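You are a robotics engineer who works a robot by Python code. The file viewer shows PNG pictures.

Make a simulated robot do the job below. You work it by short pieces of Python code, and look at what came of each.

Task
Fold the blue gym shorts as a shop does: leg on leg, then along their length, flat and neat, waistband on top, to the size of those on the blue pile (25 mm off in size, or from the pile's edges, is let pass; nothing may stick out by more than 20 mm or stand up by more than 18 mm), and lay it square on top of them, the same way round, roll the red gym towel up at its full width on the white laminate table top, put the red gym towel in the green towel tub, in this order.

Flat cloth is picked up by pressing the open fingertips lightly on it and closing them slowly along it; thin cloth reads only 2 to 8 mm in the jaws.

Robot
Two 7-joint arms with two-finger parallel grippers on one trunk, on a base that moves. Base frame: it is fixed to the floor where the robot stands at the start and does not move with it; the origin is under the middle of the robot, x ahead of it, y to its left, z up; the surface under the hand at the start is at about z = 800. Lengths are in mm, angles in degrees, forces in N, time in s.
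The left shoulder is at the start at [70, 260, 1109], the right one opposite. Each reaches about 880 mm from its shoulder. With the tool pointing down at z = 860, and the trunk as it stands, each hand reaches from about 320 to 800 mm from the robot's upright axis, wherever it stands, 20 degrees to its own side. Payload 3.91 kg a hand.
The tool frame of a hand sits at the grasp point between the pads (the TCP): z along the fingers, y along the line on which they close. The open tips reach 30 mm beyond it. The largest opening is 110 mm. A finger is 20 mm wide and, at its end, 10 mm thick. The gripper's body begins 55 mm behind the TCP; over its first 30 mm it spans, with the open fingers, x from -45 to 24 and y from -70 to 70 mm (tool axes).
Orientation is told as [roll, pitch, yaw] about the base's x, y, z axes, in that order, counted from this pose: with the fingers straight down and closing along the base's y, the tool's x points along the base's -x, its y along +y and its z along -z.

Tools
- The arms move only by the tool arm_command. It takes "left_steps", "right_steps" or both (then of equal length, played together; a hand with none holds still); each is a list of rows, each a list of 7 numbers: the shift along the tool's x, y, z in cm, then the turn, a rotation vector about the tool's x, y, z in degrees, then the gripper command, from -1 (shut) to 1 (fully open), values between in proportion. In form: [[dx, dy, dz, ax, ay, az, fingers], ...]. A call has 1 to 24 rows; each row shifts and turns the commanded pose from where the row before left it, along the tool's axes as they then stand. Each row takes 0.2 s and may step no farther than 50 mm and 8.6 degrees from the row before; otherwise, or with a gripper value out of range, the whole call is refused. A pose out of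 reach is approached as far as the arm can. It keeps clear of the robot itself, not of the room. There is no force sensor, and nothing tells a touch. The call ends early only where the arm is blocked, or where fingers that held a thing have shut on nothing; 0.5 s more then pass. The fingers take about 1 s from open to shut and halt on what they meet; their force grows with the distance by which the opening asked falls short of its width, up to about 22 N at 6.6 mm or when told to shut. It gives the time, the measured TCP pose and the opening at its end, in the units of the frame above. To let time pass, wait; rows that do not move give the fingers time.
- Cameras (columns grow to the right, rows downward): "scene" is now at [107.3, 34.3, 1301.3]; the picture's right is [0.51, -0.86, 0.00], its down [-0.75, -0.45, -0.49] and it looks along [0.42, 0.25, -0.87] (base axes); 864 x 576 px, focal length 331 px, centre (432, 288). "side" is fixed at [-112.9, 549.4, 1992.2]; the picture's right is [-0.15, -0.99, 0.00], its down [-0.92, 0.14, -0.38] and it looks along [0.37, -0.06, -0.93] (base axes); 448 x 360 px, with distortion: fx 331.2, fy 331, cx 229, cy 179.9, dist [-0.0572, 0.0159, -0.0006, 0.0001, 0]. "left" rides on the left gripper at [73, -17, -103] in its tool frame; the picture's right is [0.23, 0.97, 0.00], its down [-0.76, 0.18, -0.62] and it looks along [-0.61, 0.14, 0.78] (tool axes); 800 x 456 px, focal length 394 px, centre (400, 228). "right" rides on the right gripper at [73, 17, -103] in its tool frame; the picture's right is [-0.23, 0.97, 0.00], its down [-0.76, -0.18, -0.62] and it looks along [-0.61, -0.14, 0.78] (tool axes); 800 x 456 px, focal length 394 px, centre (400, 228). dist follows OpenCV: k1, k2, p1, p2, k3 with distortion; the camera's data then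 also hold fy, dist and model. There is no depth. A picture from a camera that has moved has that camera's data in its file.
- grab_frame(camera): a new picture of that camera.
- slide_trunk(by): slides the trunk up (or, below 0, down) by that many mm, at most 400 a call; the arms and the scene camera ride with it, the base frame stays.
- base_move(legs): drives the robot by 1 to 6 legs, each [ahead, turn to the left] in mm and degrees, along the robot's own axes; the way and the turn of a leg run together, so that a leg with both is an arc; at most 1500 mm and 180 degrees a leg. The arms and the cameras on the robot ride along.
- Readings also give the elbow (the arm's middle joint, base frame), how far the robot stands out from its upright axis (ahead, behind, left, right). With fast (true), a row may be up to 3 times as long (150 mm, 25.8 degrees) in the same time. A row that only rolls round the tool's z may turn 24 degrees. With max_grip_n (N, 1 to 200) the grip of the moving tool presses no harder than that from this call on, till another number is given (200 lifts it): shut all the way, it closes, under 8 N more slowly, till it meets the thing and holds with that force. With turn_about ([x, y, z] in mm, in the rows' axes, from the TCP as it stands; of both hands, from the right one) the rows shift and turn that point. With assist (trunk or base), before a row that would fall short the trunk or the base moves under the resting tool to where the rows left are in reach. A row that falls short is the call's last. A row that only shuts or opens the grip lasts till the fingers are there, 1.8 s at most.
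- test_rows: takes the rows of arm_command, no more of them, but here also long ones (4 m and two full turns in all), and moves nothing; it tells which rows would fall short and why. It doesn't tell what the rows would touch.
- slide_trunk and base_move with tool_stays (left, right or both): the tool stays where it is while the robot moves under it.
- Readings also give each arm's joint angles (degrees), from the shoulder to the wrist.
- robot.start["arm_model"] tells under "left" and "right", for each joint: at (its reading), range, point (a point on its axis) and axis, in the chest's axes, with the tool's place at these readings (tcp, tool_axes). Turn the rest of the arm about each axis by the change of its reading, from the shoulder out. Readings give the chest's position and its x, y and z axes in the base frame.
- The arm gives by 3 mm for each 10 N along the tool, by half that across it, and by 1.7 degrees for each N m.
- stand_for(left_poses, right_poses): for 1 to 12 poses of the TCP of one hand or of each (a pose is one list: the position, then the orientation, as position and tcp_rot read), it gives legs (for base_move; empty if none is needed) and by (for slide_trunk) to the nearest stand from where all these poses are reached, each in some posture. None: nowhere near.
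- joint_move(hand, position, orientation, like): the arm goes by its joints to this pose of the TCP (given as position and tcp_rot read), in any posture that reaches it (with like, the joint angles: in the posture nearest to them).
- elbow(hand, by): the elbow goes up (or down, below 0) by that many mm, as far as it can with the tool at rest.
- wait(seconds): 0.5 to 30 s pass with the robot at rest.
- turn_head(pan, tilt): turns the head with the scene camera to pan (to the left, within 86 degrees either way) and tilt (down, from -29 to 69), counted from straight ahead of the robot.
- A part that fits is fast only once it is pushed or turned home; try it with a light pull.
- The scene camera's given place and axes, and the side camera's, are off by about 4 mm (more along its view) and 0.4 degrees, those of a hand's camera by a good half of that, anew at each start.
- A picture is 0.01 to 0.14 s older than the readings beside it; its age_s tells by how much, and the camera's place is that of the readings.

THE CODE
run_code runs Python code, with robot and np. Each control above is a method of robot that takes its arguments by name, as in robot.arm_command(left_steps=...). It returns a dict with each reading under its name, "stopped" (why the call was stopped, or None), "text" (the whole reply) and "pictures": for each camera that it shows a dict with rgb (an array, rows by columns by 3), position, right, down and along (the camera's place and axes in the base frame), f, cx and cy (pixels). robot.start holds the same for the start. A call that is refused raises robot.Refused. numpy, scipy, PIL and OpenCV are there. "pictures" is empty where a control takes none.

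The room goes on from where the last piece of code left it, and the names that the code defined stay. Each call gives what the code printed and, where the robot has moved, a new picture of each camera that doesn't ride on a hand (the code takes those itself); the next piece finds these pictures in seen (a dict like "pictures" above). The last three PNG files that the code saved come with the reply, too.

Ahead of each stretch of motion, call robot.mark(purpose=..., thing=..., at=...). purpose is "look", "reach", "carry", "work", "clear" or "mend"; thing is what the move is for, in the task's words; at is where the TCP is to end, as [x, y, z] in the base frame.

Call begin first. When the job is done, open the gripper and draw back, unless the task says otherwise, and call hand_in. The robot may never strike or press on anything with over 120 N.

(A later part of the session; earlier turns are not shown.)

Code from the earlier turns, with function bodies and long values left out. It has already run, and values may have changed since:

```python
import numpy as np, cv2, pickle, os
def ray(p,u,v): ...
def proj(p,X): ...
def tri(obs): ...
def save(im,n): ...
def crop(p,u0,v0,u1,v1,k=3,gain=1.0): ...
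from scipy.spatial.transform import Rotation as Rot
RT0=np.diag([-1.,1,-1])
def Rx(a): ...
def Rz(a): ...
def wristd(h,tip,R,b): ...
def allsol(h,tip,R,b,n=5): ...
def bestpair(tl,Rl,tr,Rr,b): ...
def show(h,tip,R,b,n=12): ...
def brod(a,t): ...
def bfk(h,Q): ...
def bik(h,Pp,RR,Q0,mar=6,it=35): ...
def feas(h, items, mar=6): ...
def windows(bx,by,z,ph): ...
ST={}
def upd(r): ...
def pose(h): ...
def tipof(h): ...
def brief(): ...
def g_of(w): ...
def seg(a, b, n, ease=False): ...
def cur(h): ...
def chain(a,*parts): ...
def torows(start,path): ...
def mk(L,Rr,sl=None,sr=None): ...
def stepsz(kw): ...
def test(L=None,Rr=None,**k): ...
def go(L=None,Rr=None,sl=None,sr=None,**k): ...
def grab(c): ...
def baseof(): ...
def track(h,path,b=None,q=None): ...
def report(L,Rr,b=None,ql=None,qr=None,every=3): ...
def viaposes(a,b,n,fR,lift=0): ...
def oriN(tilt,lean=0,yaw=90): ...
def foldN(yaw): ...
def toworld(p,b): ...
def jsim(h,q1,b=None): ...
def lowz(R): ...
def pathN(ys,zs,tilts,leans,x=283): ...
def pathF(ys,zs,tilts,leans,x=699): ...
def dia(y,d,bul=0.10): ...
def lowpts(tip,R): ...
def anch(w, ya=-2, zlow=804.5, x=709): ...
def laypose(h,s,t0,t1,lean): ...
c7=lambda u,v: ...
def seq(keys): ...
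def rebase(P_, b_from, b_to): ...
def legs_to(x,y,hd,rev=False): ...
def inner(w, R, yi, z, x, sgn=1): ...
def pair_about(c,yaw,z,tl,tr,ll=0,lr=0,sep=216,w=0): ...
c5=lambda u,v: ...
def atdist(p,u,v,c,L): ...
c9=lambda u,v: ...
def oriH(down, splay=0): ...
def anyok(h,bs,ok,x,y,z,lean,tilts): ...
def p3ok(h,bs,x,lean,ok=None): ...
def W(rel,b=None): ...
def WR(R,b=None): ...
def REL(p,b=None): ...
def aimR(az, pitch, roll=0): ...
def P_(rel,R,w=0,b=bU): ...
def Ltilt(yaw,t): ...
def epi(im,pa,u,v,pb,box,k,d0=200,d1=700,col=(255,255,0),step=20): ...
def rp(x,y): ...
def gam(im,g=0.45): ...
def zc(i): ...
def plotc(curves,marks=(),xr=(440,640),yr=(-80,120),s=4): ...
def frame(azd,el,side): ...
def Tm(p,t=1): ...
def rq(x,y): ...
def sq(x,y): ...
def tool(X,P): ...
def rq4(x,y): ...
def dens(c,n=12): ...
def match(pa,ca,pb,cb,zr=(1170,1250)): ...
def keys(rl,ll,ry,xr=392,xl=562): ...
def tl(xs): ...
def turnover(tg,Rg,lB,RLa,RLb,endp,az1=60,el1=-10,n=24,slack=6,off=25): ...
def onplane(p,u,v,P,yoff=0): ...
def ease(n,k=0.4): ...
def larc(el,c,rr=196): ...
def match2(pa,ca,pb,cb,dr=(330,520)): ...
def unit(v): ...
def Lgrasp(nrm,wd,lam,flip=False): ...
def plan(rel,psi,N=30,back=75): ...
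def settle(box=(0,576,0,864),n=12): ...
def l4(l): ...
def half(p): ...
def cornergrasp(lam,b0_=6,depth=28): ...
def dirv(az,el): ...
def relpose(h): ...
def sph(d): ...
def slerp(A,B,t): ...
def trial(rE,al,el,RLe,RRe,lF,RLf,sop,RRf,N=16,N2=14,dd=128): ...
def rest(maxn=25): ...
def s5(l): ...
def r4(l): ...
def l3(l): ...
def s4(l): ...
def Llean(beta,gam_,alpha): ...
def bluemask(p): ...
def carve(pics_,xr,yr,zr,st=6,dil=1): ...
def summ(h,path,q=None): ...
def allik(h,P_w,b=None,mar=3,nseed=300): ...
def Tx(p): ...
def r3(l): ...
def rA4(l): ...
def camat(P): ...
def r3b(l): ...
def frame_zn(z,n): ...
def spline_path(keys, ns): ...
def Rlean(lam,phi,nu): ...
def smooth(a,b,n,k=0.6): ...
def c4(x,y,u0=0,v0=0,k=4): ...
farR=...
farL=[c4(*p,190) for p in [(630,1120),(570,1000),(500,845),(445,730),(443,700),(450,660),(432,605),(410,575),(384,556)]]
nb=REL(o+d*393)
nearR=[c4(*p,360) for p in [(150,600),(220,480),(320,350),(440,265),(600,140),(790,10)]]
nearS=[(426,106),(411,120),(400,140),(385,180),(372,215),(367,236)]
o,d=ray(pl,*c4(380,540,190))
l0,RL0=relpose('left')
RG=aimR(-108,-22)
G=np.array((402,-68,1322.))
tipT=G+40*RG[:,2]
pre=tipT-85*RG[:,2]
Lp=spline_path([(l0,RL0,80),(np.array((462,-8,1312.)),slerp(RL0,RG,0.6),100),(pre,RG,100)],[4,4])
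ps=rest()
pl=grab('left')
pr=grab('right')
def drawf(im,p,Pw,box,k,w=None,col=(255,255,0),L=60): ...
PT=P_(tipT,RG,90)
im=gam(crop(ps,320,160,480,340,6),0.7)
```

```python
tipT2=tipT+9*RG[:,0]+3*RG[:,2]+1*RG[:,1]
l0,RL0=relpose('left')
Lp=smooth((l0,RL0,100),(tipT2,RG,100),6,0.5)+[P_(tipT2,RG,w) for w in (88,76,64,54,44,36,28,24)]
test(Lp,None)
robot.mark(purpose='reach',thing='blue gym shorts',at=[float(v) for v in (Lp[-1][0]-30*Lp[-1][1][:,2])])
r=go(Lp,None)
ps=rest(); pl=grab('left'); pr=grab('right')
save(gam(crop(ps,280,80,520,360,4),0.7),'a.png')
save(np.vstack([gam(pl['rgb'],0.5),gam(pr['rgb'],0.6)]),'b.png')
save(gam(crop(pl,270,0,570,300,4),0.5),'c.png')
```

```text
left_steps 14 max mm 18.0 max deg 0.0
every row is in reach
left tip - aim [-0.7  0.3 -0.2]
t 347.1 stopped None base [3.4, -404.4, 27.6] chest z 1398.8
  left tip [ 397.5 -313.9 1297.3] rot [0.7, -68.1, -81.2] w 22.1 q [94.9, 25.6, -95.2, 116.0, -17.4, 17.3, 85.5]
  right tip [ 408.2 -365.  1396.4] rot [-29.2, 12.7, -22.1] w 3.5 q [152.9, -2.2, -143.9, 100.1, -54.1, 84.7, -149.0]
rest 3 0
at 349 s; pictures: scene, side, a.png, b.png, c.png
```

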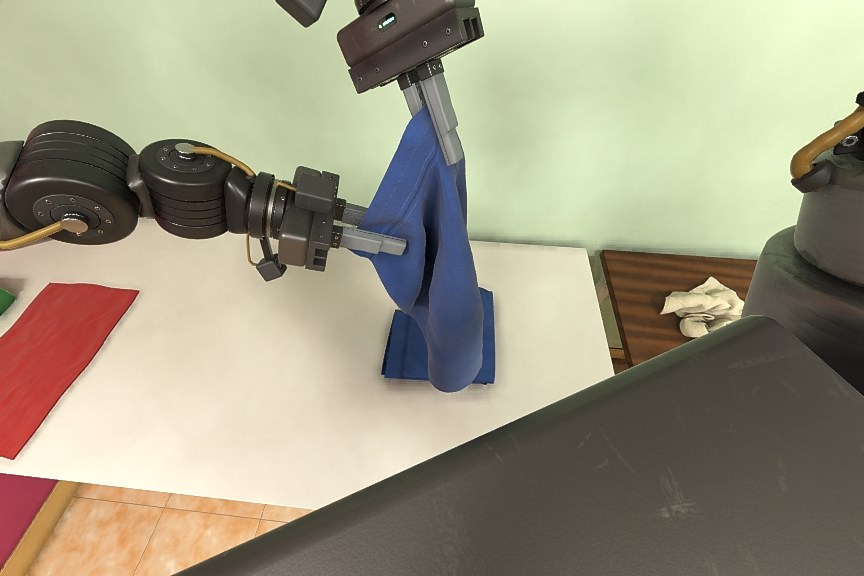

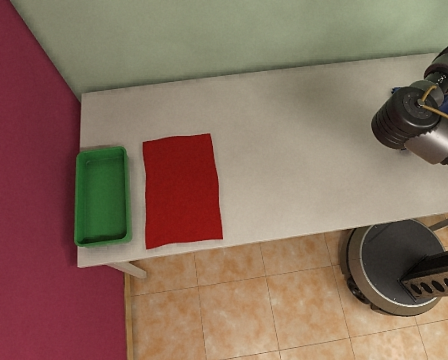

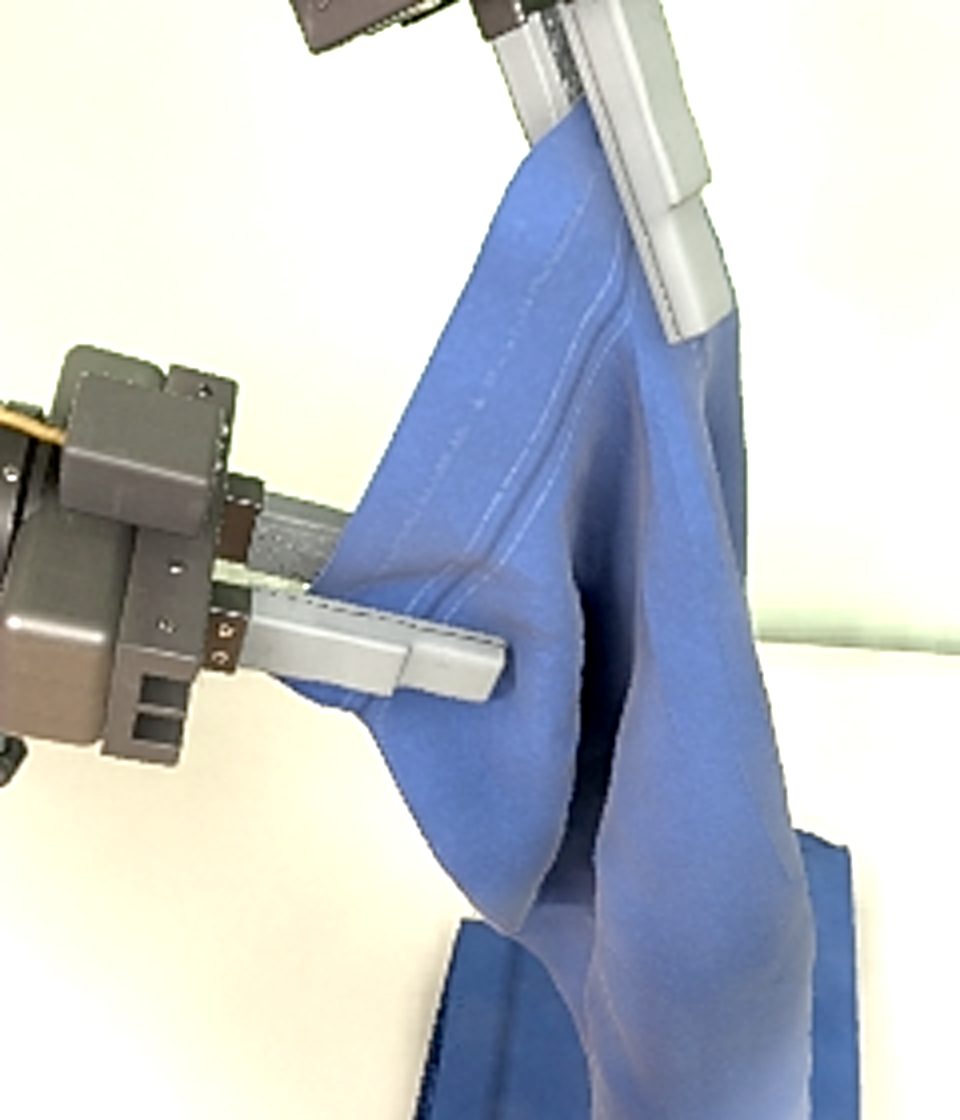

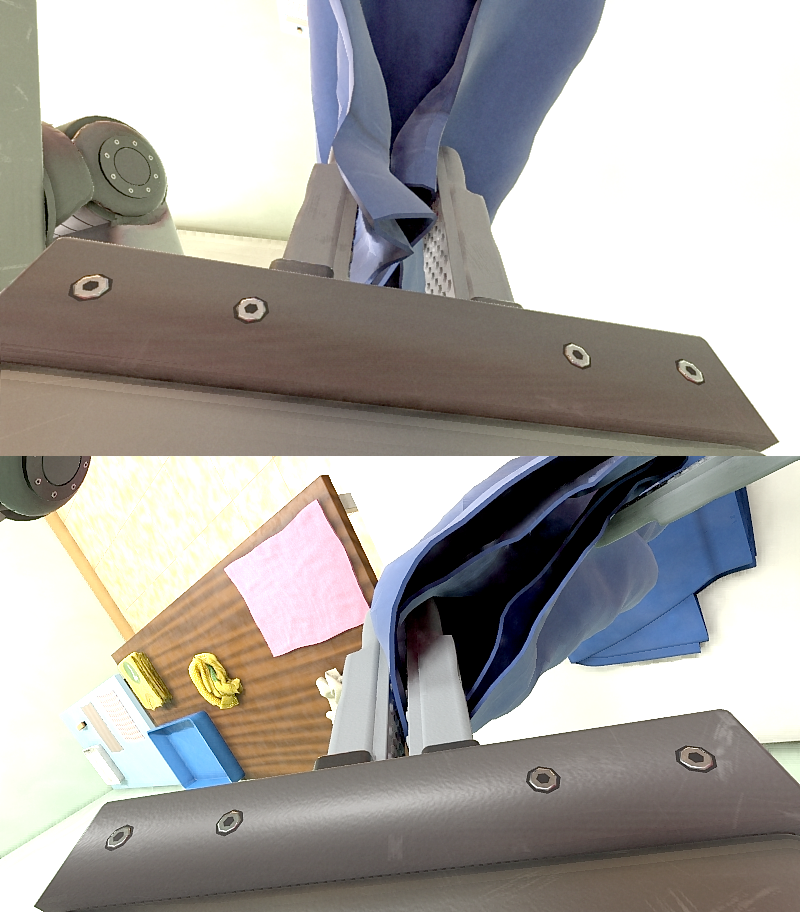

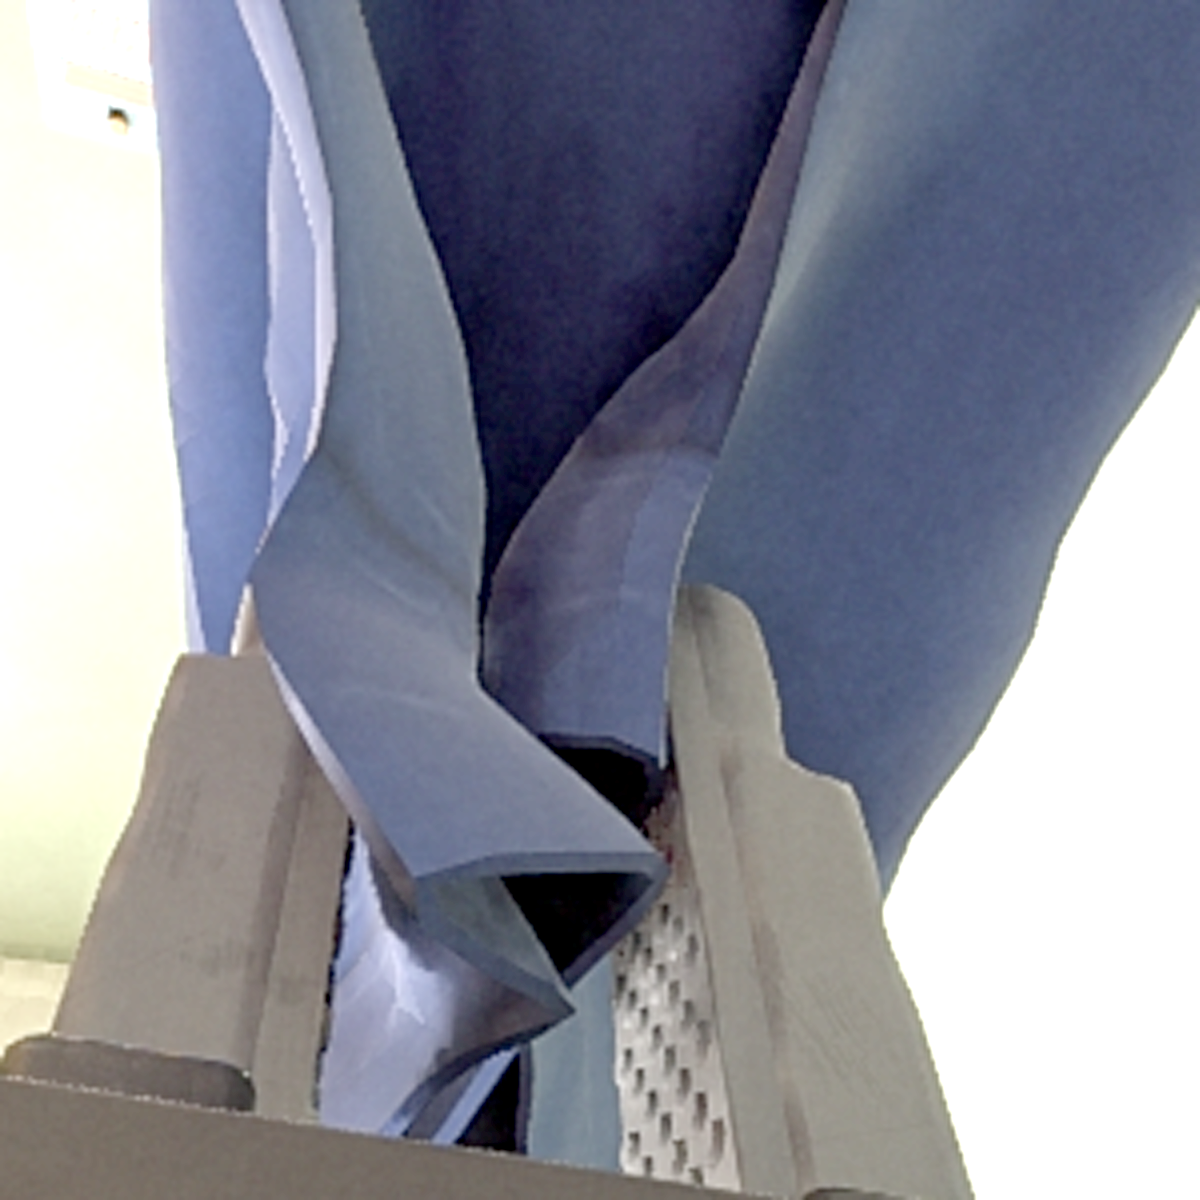

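```python
PL=cur('left')
save(gam(crop(pr,520,0,760,150,6),0.5),'a.png')
# near half top edge from scene vs R
nearR=[c4(*p,360) for p in [(150,600),(220,480),(320,350),(440,265),(600,140)]]
nearS=[(426,104),(408,127),(395,155),(380,187),(368,210),(358,227)]
for u,v in nearS[2:]:
    for yo in (-8,): print('near top edge',tool(onplane(ps,u,v,PL,yo),PL))
for name,(x,y) in dict(nearloop1=(420,880),nearloop2=(665,865),nearloop3=(570,1010),neark=(420,1100),fartop=(600,745),fartop2=(665,770),nearwbbottom=(330,430),farwbbottom=(690,470)).items():
    o,d=ray(pl,*c4(x,y,270));print(name,[tuple(tool(o+d*dd,PL)) for dd in (70,85,100,115,130)])
```

```text
near top edge [-113.1   -8.   -45.9]
near top edge [-74.1  -8.  -49.7]
near top edge [-40.9  -8.  -54.2]
near top edge [-12.8  -8.  -59.2]
nearloop1 [(np.float64(30.5), np.float64(-11.8), np.float64(-77.8)), (np.float64(21.5), np.float64(-10.7), np.float64(-65.9)), (np.float64(12.5), np.float64(-9.6), np.float64(-53.9)), (np.float64(3.5), np.float64(-8.4), np.float64(-42.0)), (np.float64(-5.5), np.float64(-7.3), np.float64(-30.0))]
nearloop2 [(np.float64(33.5), np.float64(-1.4), np.float64(-77.6)), (np.float64(25.2), np.float64(1.9), np.float64(-65.6)), (np.float64(16.9), np.float64(5.3), np.float64(-53.6)), (np.float64(8.5), np.float64(8.7), np.float64(-41.6)), (np.float64(0.2), np.float64(12.0), np.float64(-29.5))]
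nearloop3 [(np.float64(27.6), np.float64(-4.4), np.float64(-81.4)), (np.float64(18.0), np.float64(-1.6), np.float64(-70.2)), (np.float64(8.4), np.float64(1.1), np.float64(-59.0)), (np.float64(-1.2), np.float64(3.9), np.float64(-47.8)), (np.float64(-10.9), np.float64(6.6), np.float64(-36.7))]
neark [(np.float64(23.3), np.float64(-10.2), np.float64(-84.2)), (np.float64(12.8), np.float64(-8.7), np.float64(-73.6)), (np.float64(2.3), np.float64(-7.2), np.float64(-63.0)), (np.float64(-8.2), np.float64(-5.7), np.float64(-52.4)), (np.float64(-18.7), np.float64(-4.2), np.float64(-41.8))]
fartop [(np.float64(37.0), np.float64(-5.2), np.float64(-74.4)), (np.float64(29.4), np.float64(-2.6), np.float64(-61.8)), (np.float64(21.8), np.float64(-0.1), np.float64(-49.1)), (np.float64(14.3), np.float64(2.5), np.float64(-36.4)), (np.float64(6.7), np.float64(5.1), np.float64(-23.7))]
fartop2 [(np.float64(36.9), np.float64(-2.2), np.float64(-75.2)), (np.float64(29.3), np.float64(1.0), np.float64(-62.7)), (np.float64(21.6), np.float64(4.2), np.float64(-50.2)), (np.float64(14.0), np.float64(7.4), np.float64(-37.6)), (np.float64(6.4), np.float64(10.6), np.float64(-25.1))]
nearwbbottom [(np.float64(46.2), np.float64(-19.1), np.float64(-68.8)), (np.float64(40.5), np.float64(-19.6), np.float64(-54.9)), (np.float64(34.9), np.float64(-20.0), np.float64(-41.0)), (np.float64(29.3), np.float64(-20.4), np.float64(-27.1)), (np.float64(23.7), np.float64(-20.8), np.float64(-13.2))]
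farwbbottom [(np.float64(48.1), np.float64(-3.9), np.float64(-69.3)), (np.float64(42.9), np.float64(-1.1), np.float64(-55.6)), (np.float64(37.7), np.float64(1.7), np.float64(-41.8)), (np.float64(32.5), np.float64(4.5), np.float64(-28.0)), (np.float64(27.3), np.float64(7.4), np.float64(-14.2))]
at 349 s; pictures: a.png
```

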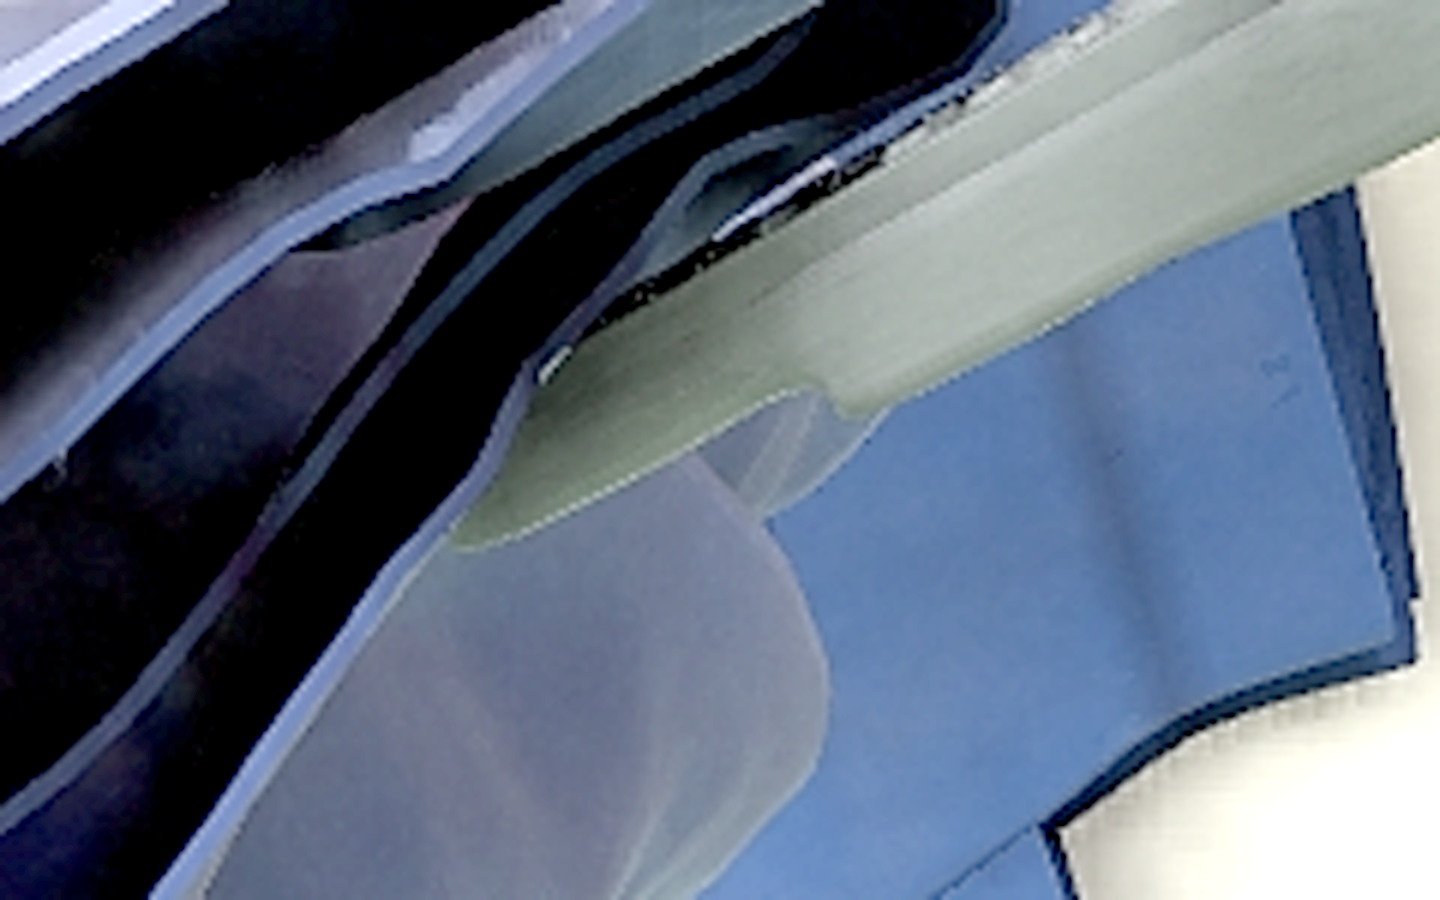

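```python
l0,RL0=relpose('left')
RG2=RG@Rot.from_rotvec([1,0,0],degrees=False).__class__.from_rotvec([0,0,0]).as_matrix()
for sgn in(1,-1):
    Rt_=RG@Rx(sgn*14);print(sgn,np.degrees(np.arctan2(Rt_[1,2],Rt_[0,2])).round())
    if np.degrees(np.arctan2(Rt_[1,2],Rt_[0,2]))<-108: RG2=Rt_
piv=tipT2-15*RG[:,2]
tipT3=piv+(15-6)*RG2[:,2]
Lp=[P_(tipT2,RG,55),P_(tipT2,RG,80)]+smooth((tipT2,RG,90),(tipT3,RG2,96),4,0.5)
test(Lp,None)
robot.mark(purpose='mend',thing='blue gym shorts',at=[float(v) for v in (Lp[-1][0]-30*Lp[-1][1][:,2])])
r=go(Lp,None)
ps=rest(); pl=grab('left'); pr=grab('right')
save(gam(crop(ps,280,80,520,360,4),0.7),'a.png')
save(gam(crop(pr,480,0,800,200,4),0.5),'b.png')
save(gam(crop(pl,200,0,600,320,3),0.5),'c.png')
```

```text
1 -123.0
-1 -93.0
left_steps 6 max mm 2.3 max deg 4.2
every row is in reach
left tip - aim [ 0.4 -0.3  0.5]
t 350.8 stopped None base [3.4, -404.4, 27.6] chest z 1398.8
  left tip [ 395.5 -309.2 1300.4] rot [-14.7, -67.6, -79.5] w 94.4 q [95.4, 21.6, -95.4, 104.5, -20.0, 38.4, 83.3]
  right tip [ 408.4 -365.  1396.4] rot [-29.2, 12.7, -22.1] w 3.5 q [152.9, -2.2, -143.9, 100.1, -54.1, 84.6, -149.0]
rest 3 0
at 352 s; pictures: scene, side, a.png, b.png, c.png
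```

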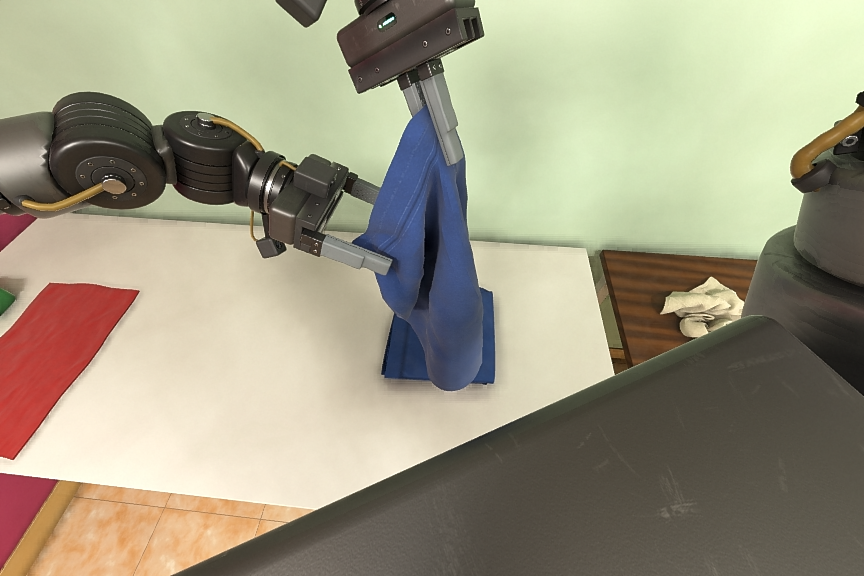

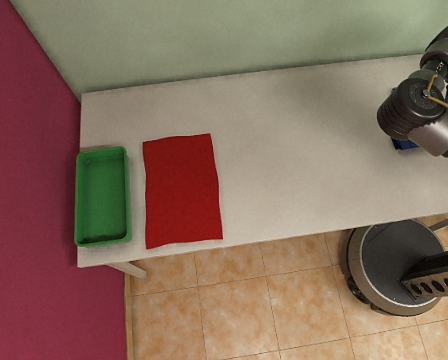

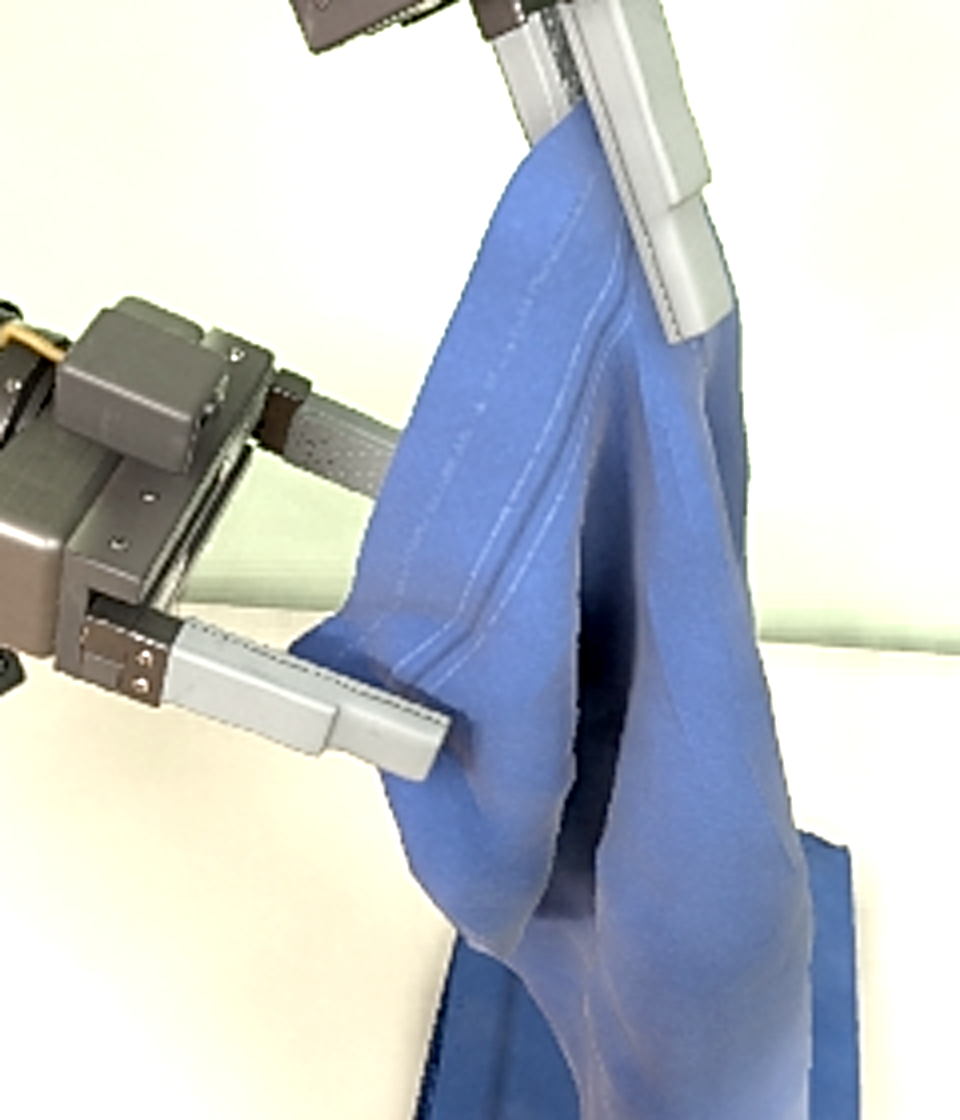

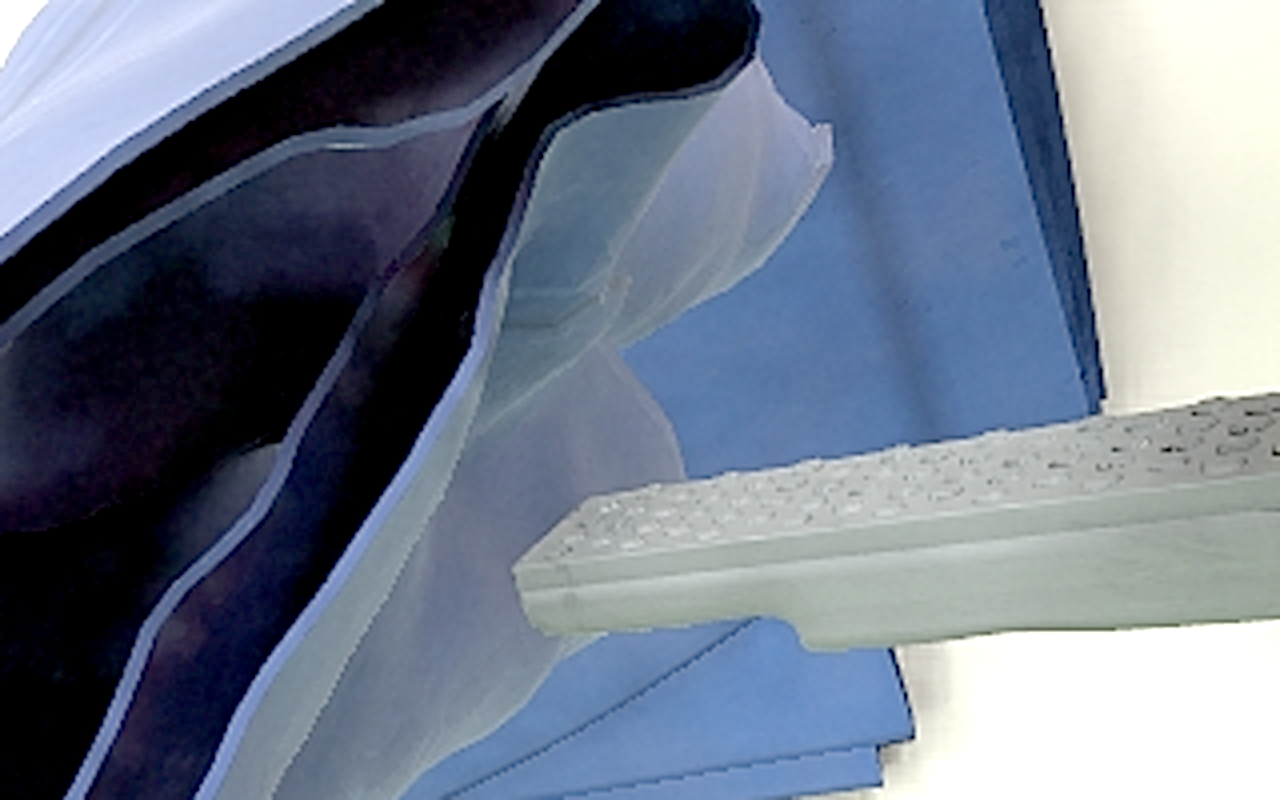

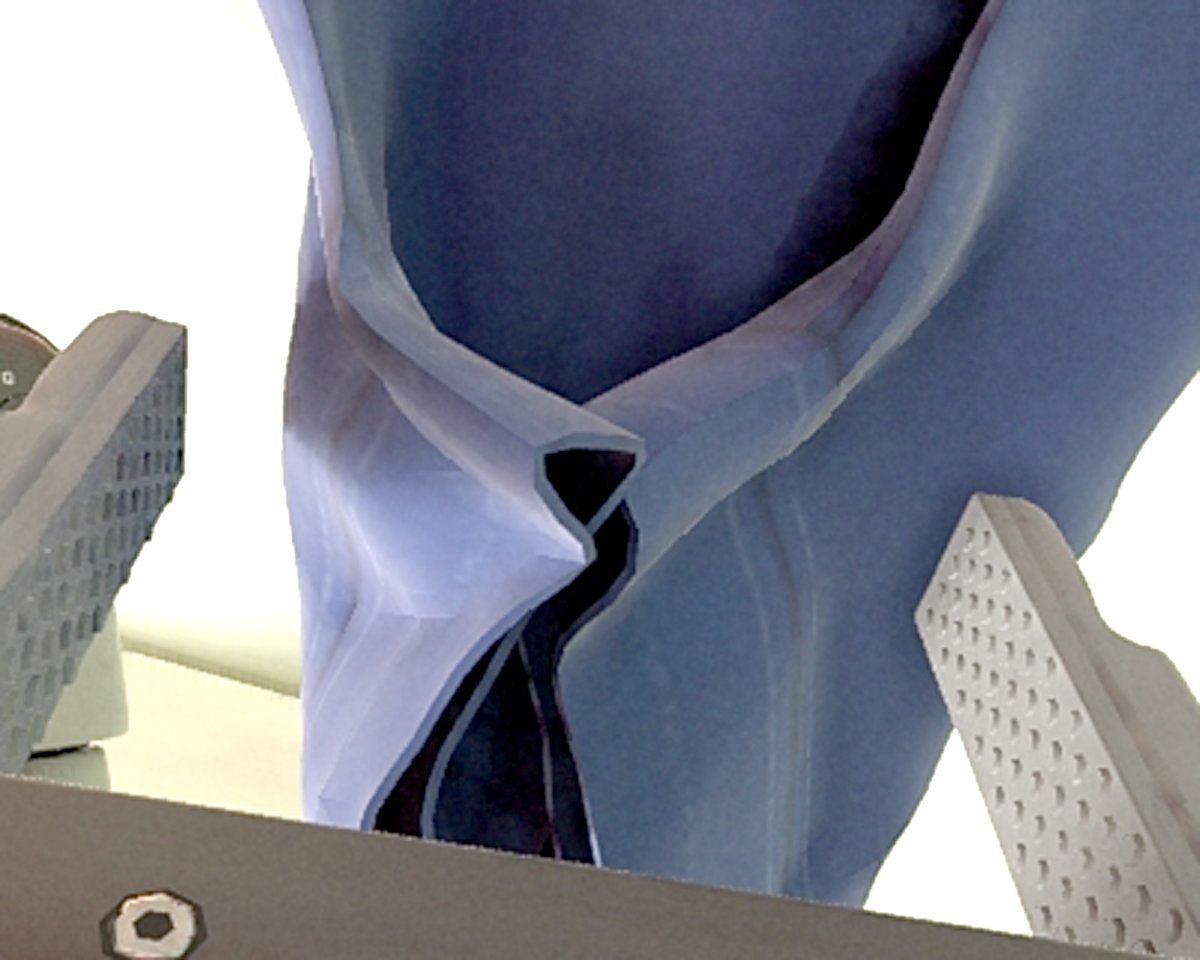

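```python
PL=cur('left')
cL=lambda x,y:(200+x/3,y/3); cR=lambda x,y:(480+x/4,y/4); cS=lambda x,y:(280+x/4,80+y/4)
def show(n,X): print(n,tool(X,PL))
X,e=tri([(ps,*cS(290,650)),(pl,*cL(545,450))]);show('near top corner %s'%e,X)
X,e=tri([(ps,*cS(345,615)),(pl,*cL(590,560))]);show('near kink %s'%e,X)
nearTopS=[cS(*p) for p in[(410,380),(380,480),(360,560),(345,615),(290,650)]]
nearTopL=[cL(*p) for p in[(370,825),(430,740),(500,635),(590,560),(545,490),(540,450)]]
for X,d in match2(ps,nearTopS,pl,nearTopL,dr=(340,460)): show('near top %.1f'%d,X)
nearSeamS=[cS(*p) for p in[(505,540),(480,600),(465,637),(430,667),(405,685)]]
nearSeamL=[cL(*p) for p in[(305,700),(335,640),(358,595),(350,540),(325,480),(335,440),(365,400),(372,370)]]
for X,d in match2(ps,nearSeamS,pl,nearSeamL,dr=(340,460)): show('near seam %.1f'%d,X)
farTopR=[cR(*p) for p in[(400,470),(480,340),(495,270),(545,135),(620,103),(710,88),(752,45)]]
farTopL=[cL(*p) for p in[(598,860),(570,720),(560,660),(580,630),(625,590),(637,540),(622,495)]]
for X,d in match2(pr,farTopR,pl,farTopL,dr=(120,330)): show('far top %.1f'%d,X)
farSeamR=[cR(*p) for p in[(520,325),(580,318),(620,305),(690,290),(745,230),(765,160)]]
farSeamL=[cL(*p) for p in[(785,880),(795,700),(795,600),(775,510),(765,480),(810,420),(815,360)]]
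for X,d in match2(pr,farSeamR,pl,farSeamL,dr=(120,330)): show('far seam %.1f'%d,X)
```

```text
near top corner [2.4, 2.4] [ 28.9 -10.2 -51.1]
near kink [2.2, 2.2] [ 12.5  -3.1 -39. ]
near top 103.8 [-79.3  -7.3 -43.5]
near top 58.5 [-50.3 -12.2 -42.4]
near top 9.0 [-27.8 -19.4 -40.2]
near top 0.5 [  0.7 -12.5 -39.6]
near top 0.4 [ 26.2  -9.7 -51.9]
near seam 42.9 [-58.4 -24.7  -6.8]
near seam 10.9 [-41.6 -31.1  -6.8]
near seam 0.3 [-26.8 -30.8  -6.3]
near seam 0.5 [ -8.8 -28.7 -11.7]
near seam 0.6 [ -0.1 -30.6 -16.3]
far top 27.8 [-50.3  22.1 -19.8]
far top 13.3 [-41.6  14.1 -25.3]
far top 1.5 [-38.5   8.9 -26.5]
far top 0.6 [-21.    1.6 -24.3]
far top 0.6 [-19.    1.5 -30.4]
far top 0.3 [-19.    2.9 -37.9]
far top 0.5 [-14.1   1.3 -39.7]
far seam 0.5 [-1.  24.1 -5.8]
far seam 0.3 [ -1.9  24.8 -13. ]
far seam 0.4 [ -2.3  24.4 -17.6]
far seam 0.3 [ -4.9  24.  -26. ]
far seam 0.6 [  2.   21.1 -29. ]
far seam 0.7 [ 12.4  16.9 -27.6]
at 352 s; pictures: none, as the robot has not moved
```

```python
def camat(tip,rot,ref=None):
    R=Rot.from_euler('xyz',rot,degrees=True).as_matrix()@RT0
    Pc=cur('left');o=(np.array(pl['position'])-Pc[0])@Pc[1]
    f=lambda k:R@(np.array(pl[k])@Pc[1])
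    return dict(position=np.array(tip)+R@o,right=f('right'),down=f('down'),along=f('along'),f=pl['f'],cx=pl['cx'],cy=pl['cy'])
chk=camat(tipof('left'),ST['left_tcp_rot']);print(chk['position'],pl['position'],chk['along'],pl['along'])
cA=camat([472.2,-209.5,1280.2],[0.8,-72.3,-106.1]);cB=camat([384.4,-237.1,1339.],[-0.2,-68.0,-80.2])
cb=lambda x,y:(270+x/4,y/4); ca=lambda x,y:(190+x/4,y/4)
for n,obs in dict(farkink=[(cA,*ca(445,700)),(cB,*cb(560,450)),(pl,*cL(560,660))],
  farbulb=[(cA,*ca(445,630)),(cB,*cb(648,320)),(pl,*cL(632,565))],
  fartop=[(cA,*ca(384,553)),(cB,*cb(595,228)),(pl,*cL(620,493))],
  farseam_end=[(cA,*ca(622,465)),(cB,*cb(770,145)),(pl,*cL(830,355))],
  farseam_k=[(cA,*ca(618,540)),(cB,*cb(690,285)),(pl,*cL(762,478))],
  neartop=[(cB,*cb(578,150)),(pl,*cL(543,450)),(ps,*cS(290,650))],
  nearkink=[(cB,*cb(582,265)),(pl,*cL(590,560)),(ps,*cS(345,615))]).items():
    X,e=tri(obs);show(n+str(e),X)
```

```text
[ 384.6 -157.7 1283.4] [ 384.6 -157.7 1283.4] [ 0.1158 -0.9586  0.26  ] [ 0.1158 -0.9586  0.26  ]
farkink[0.7, 1.8, 2.3] [-11.   -0.3 -22. ]
farbulb[1.6, 1.9, 2.8] [  7.9   4.  -28.9]
fartop[0.5, 0.7, 1.1] [ 17.5  -2.8 -28.9]
farseam_end[1.1, 2.1, 3.0] [23.9 24.3 -2.3]
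farseam_k[1.7, 2.3, 1.6] [ 5.  21.8  3.9]
neartop[3.0, 1.4, 3.9] [ 29.  -11.8 -50.2]
nearkink[3.7, 0.4, 4.0] [ 13.6  -4.4 -38.4]
at 352 s; pictures: none, as the robot has not moved
```

```python
l0,RL0=relpose('left')
RG3=RG2@Rx(21);tipT4=tipT3+RG2@np.array([0,-6,1.])
print(RG3.round(2),tipT4.round())
Lp=smooth((tipT3,RG2,96),(tipT4,RG3,90),4,0.5)+[P_(tipT4,RG3,w) for w in (78,66,56,47,39,32,26,21,18)]
report(Lp,None,every=4);test(Lp,None)
r=go(Lp,None)
ps=rest(); pl=grab('left'); pr=grab('right')
save(gam(crop(ps,280,80,520,360,4),0.7),'a.png')
save(gam(crop(pr,480,0,800,200,4),0.5),'b.png')
save(gam(crop(pl,250,20,550,320,4),0.5),'c.png')
```

```text
[[ 0.12  0.61 -0.78]
 [ 0.36 -0.76 -0.55]
 [-0.93 -0.21 -0.31]] [ 386.  -95. 1300.]
0 [95, 20, -95, 101, -21, 44, 81] 0 [153, -2, -144, 100, -54, 85, -149]  pair 76 body 86 27
4 [96, 11, -98, 86, -26, 67, 75] 0 [153, -2, -144, 100, -54, 85, -149]  pair 74 body 71 27
8 [96, 11, -98, 86, -27, 67, 74] 0 [153, -2, -144, 100, -54, 85, -149]  pair 74 body 71 27
12 [95, 11, -97, 86, -28, 67, 74] 0 [153, -2, -144, 100, -54, 85, -149]  pair 74 body 71 27
left_steps 13 max mm 1.8 max deg 6.2
every row is in reach
left tip - aim [ 0.3  0.2 -0.1]
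t 362.1 stopped None base [3.4, -404.4, 27.6] chest z 1398.8
  left tip [ 389.3 -309.2 1299.9] rot [-35.2, -68.3, -80.4] w 17.0 q [96.2, 11.1, -99.5, 86.2, -23.2, 67.6, 76.1]
  right tip [ 408.3 -365.1 1396.4] rot [-29.2, 12.7, -22.1] w 3.5 q [152.9, -2.2, -143.9, 100.1, -54.1, 84.6, -149.0]
rest 1 0
at 363 s; pictures: scene, side, a.png, b.png, c.png
```

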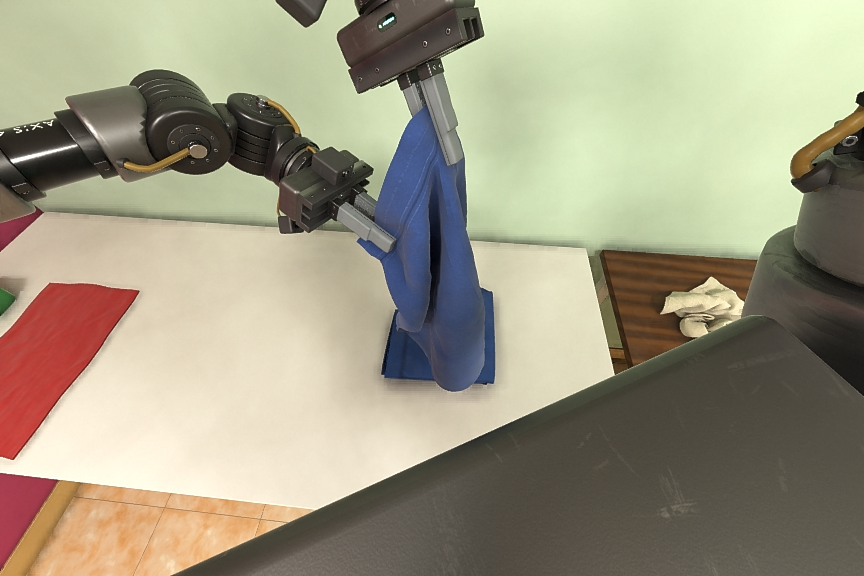

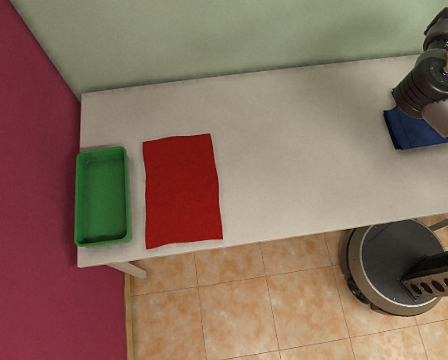

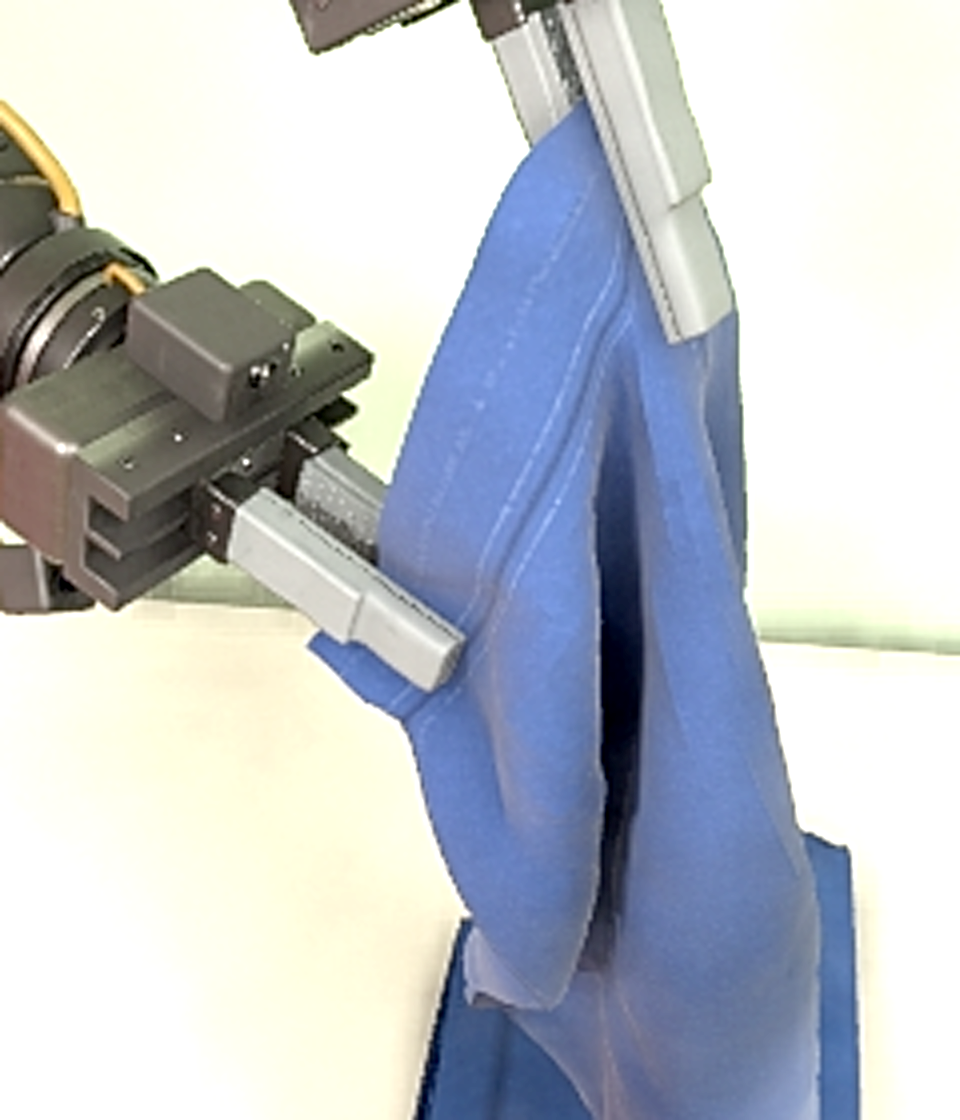

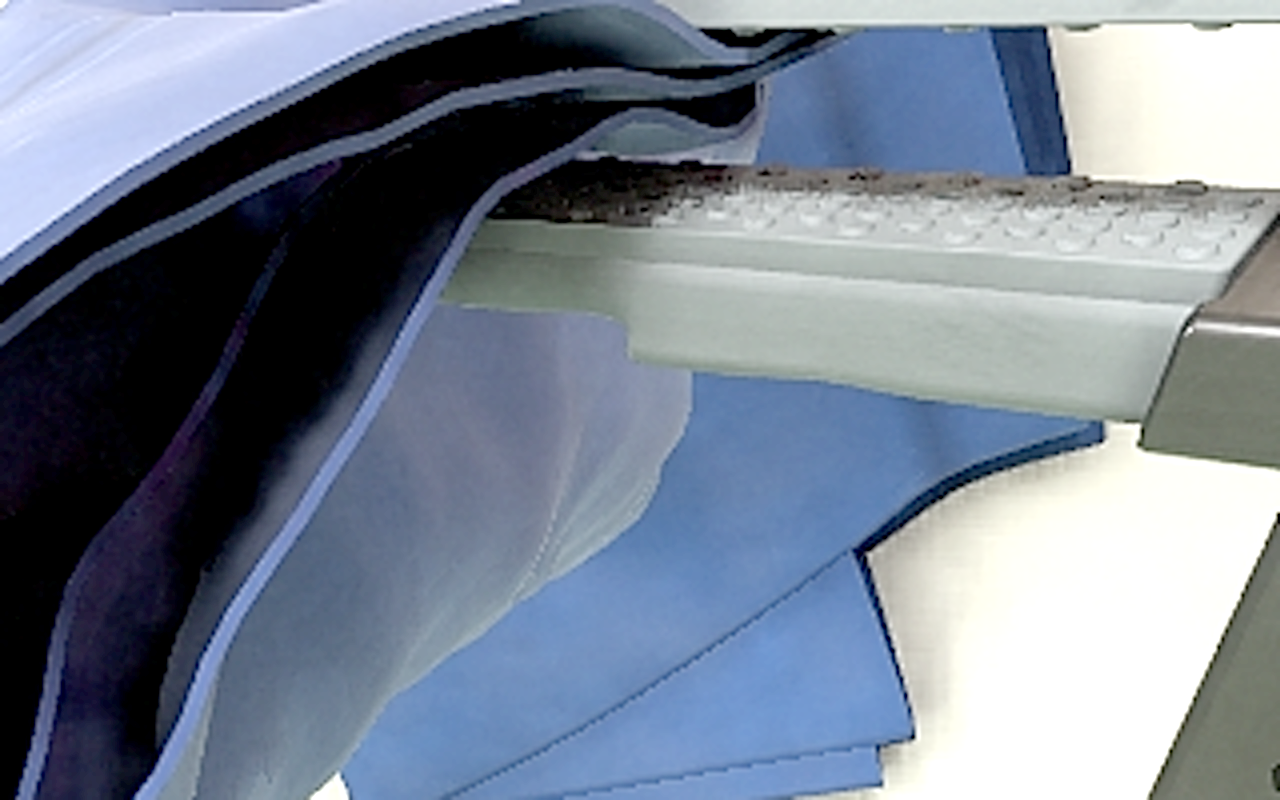

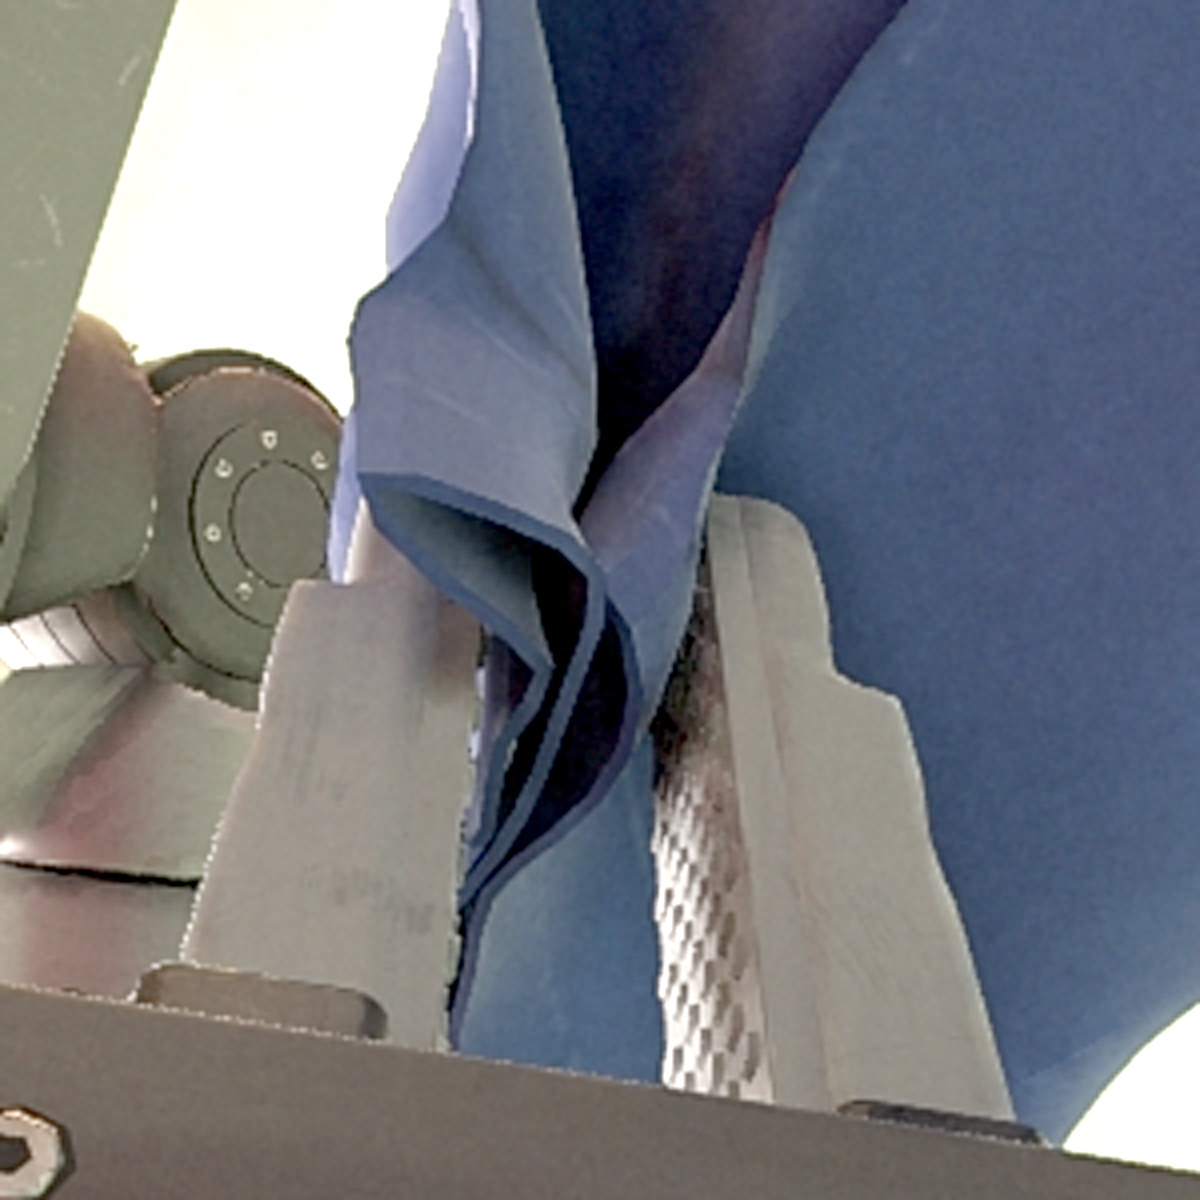

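```python
Lp=[P_(tipT4+RG3[:,1]*-1,RG3,w) for w in (13,8,0,0)]
robot.mark(purpose='reach',thing='blue gym shorts',at=[float(v) for v in (Lp[-1][0]-30*Lp[-1][1][:,2])])
r=go(Lp,None)
ps=rest(); pl=grab('left'); pr=grab('right')
save(gam(crop(ps,280,80,520,360,4),0.7),'a.png')
save(gam(crop(pr,360,0,800,300,3),0.5),'b.png')
save(gam(crop(pl,250,20,550,320,4),0.5),'c.png')
```

```text
left tip - aim [ 0.3 -0.1 -0.7]
t 363.8 stopped None base [3.4, -404.4, 27.6] chest z 1398.8
  left tip [ 388.4 -309.2 1299.6] rot [-33.9, -67.9, -81.6] w 5.8 q [96.6, 11.1, -99.7, 86.7, -23.4, 67.1, 75.9]
  right tip [ 408.3 -365.1 1396.2] rot [-29.2, 12.7, -22.1] w 3.5 q [152.9, -2.2, -143.9, 100.1, -54.1, 84.6, -149.0]
rest 4 0
at 366 s; pictures: scene, side, a.png, b.png, c.png
```

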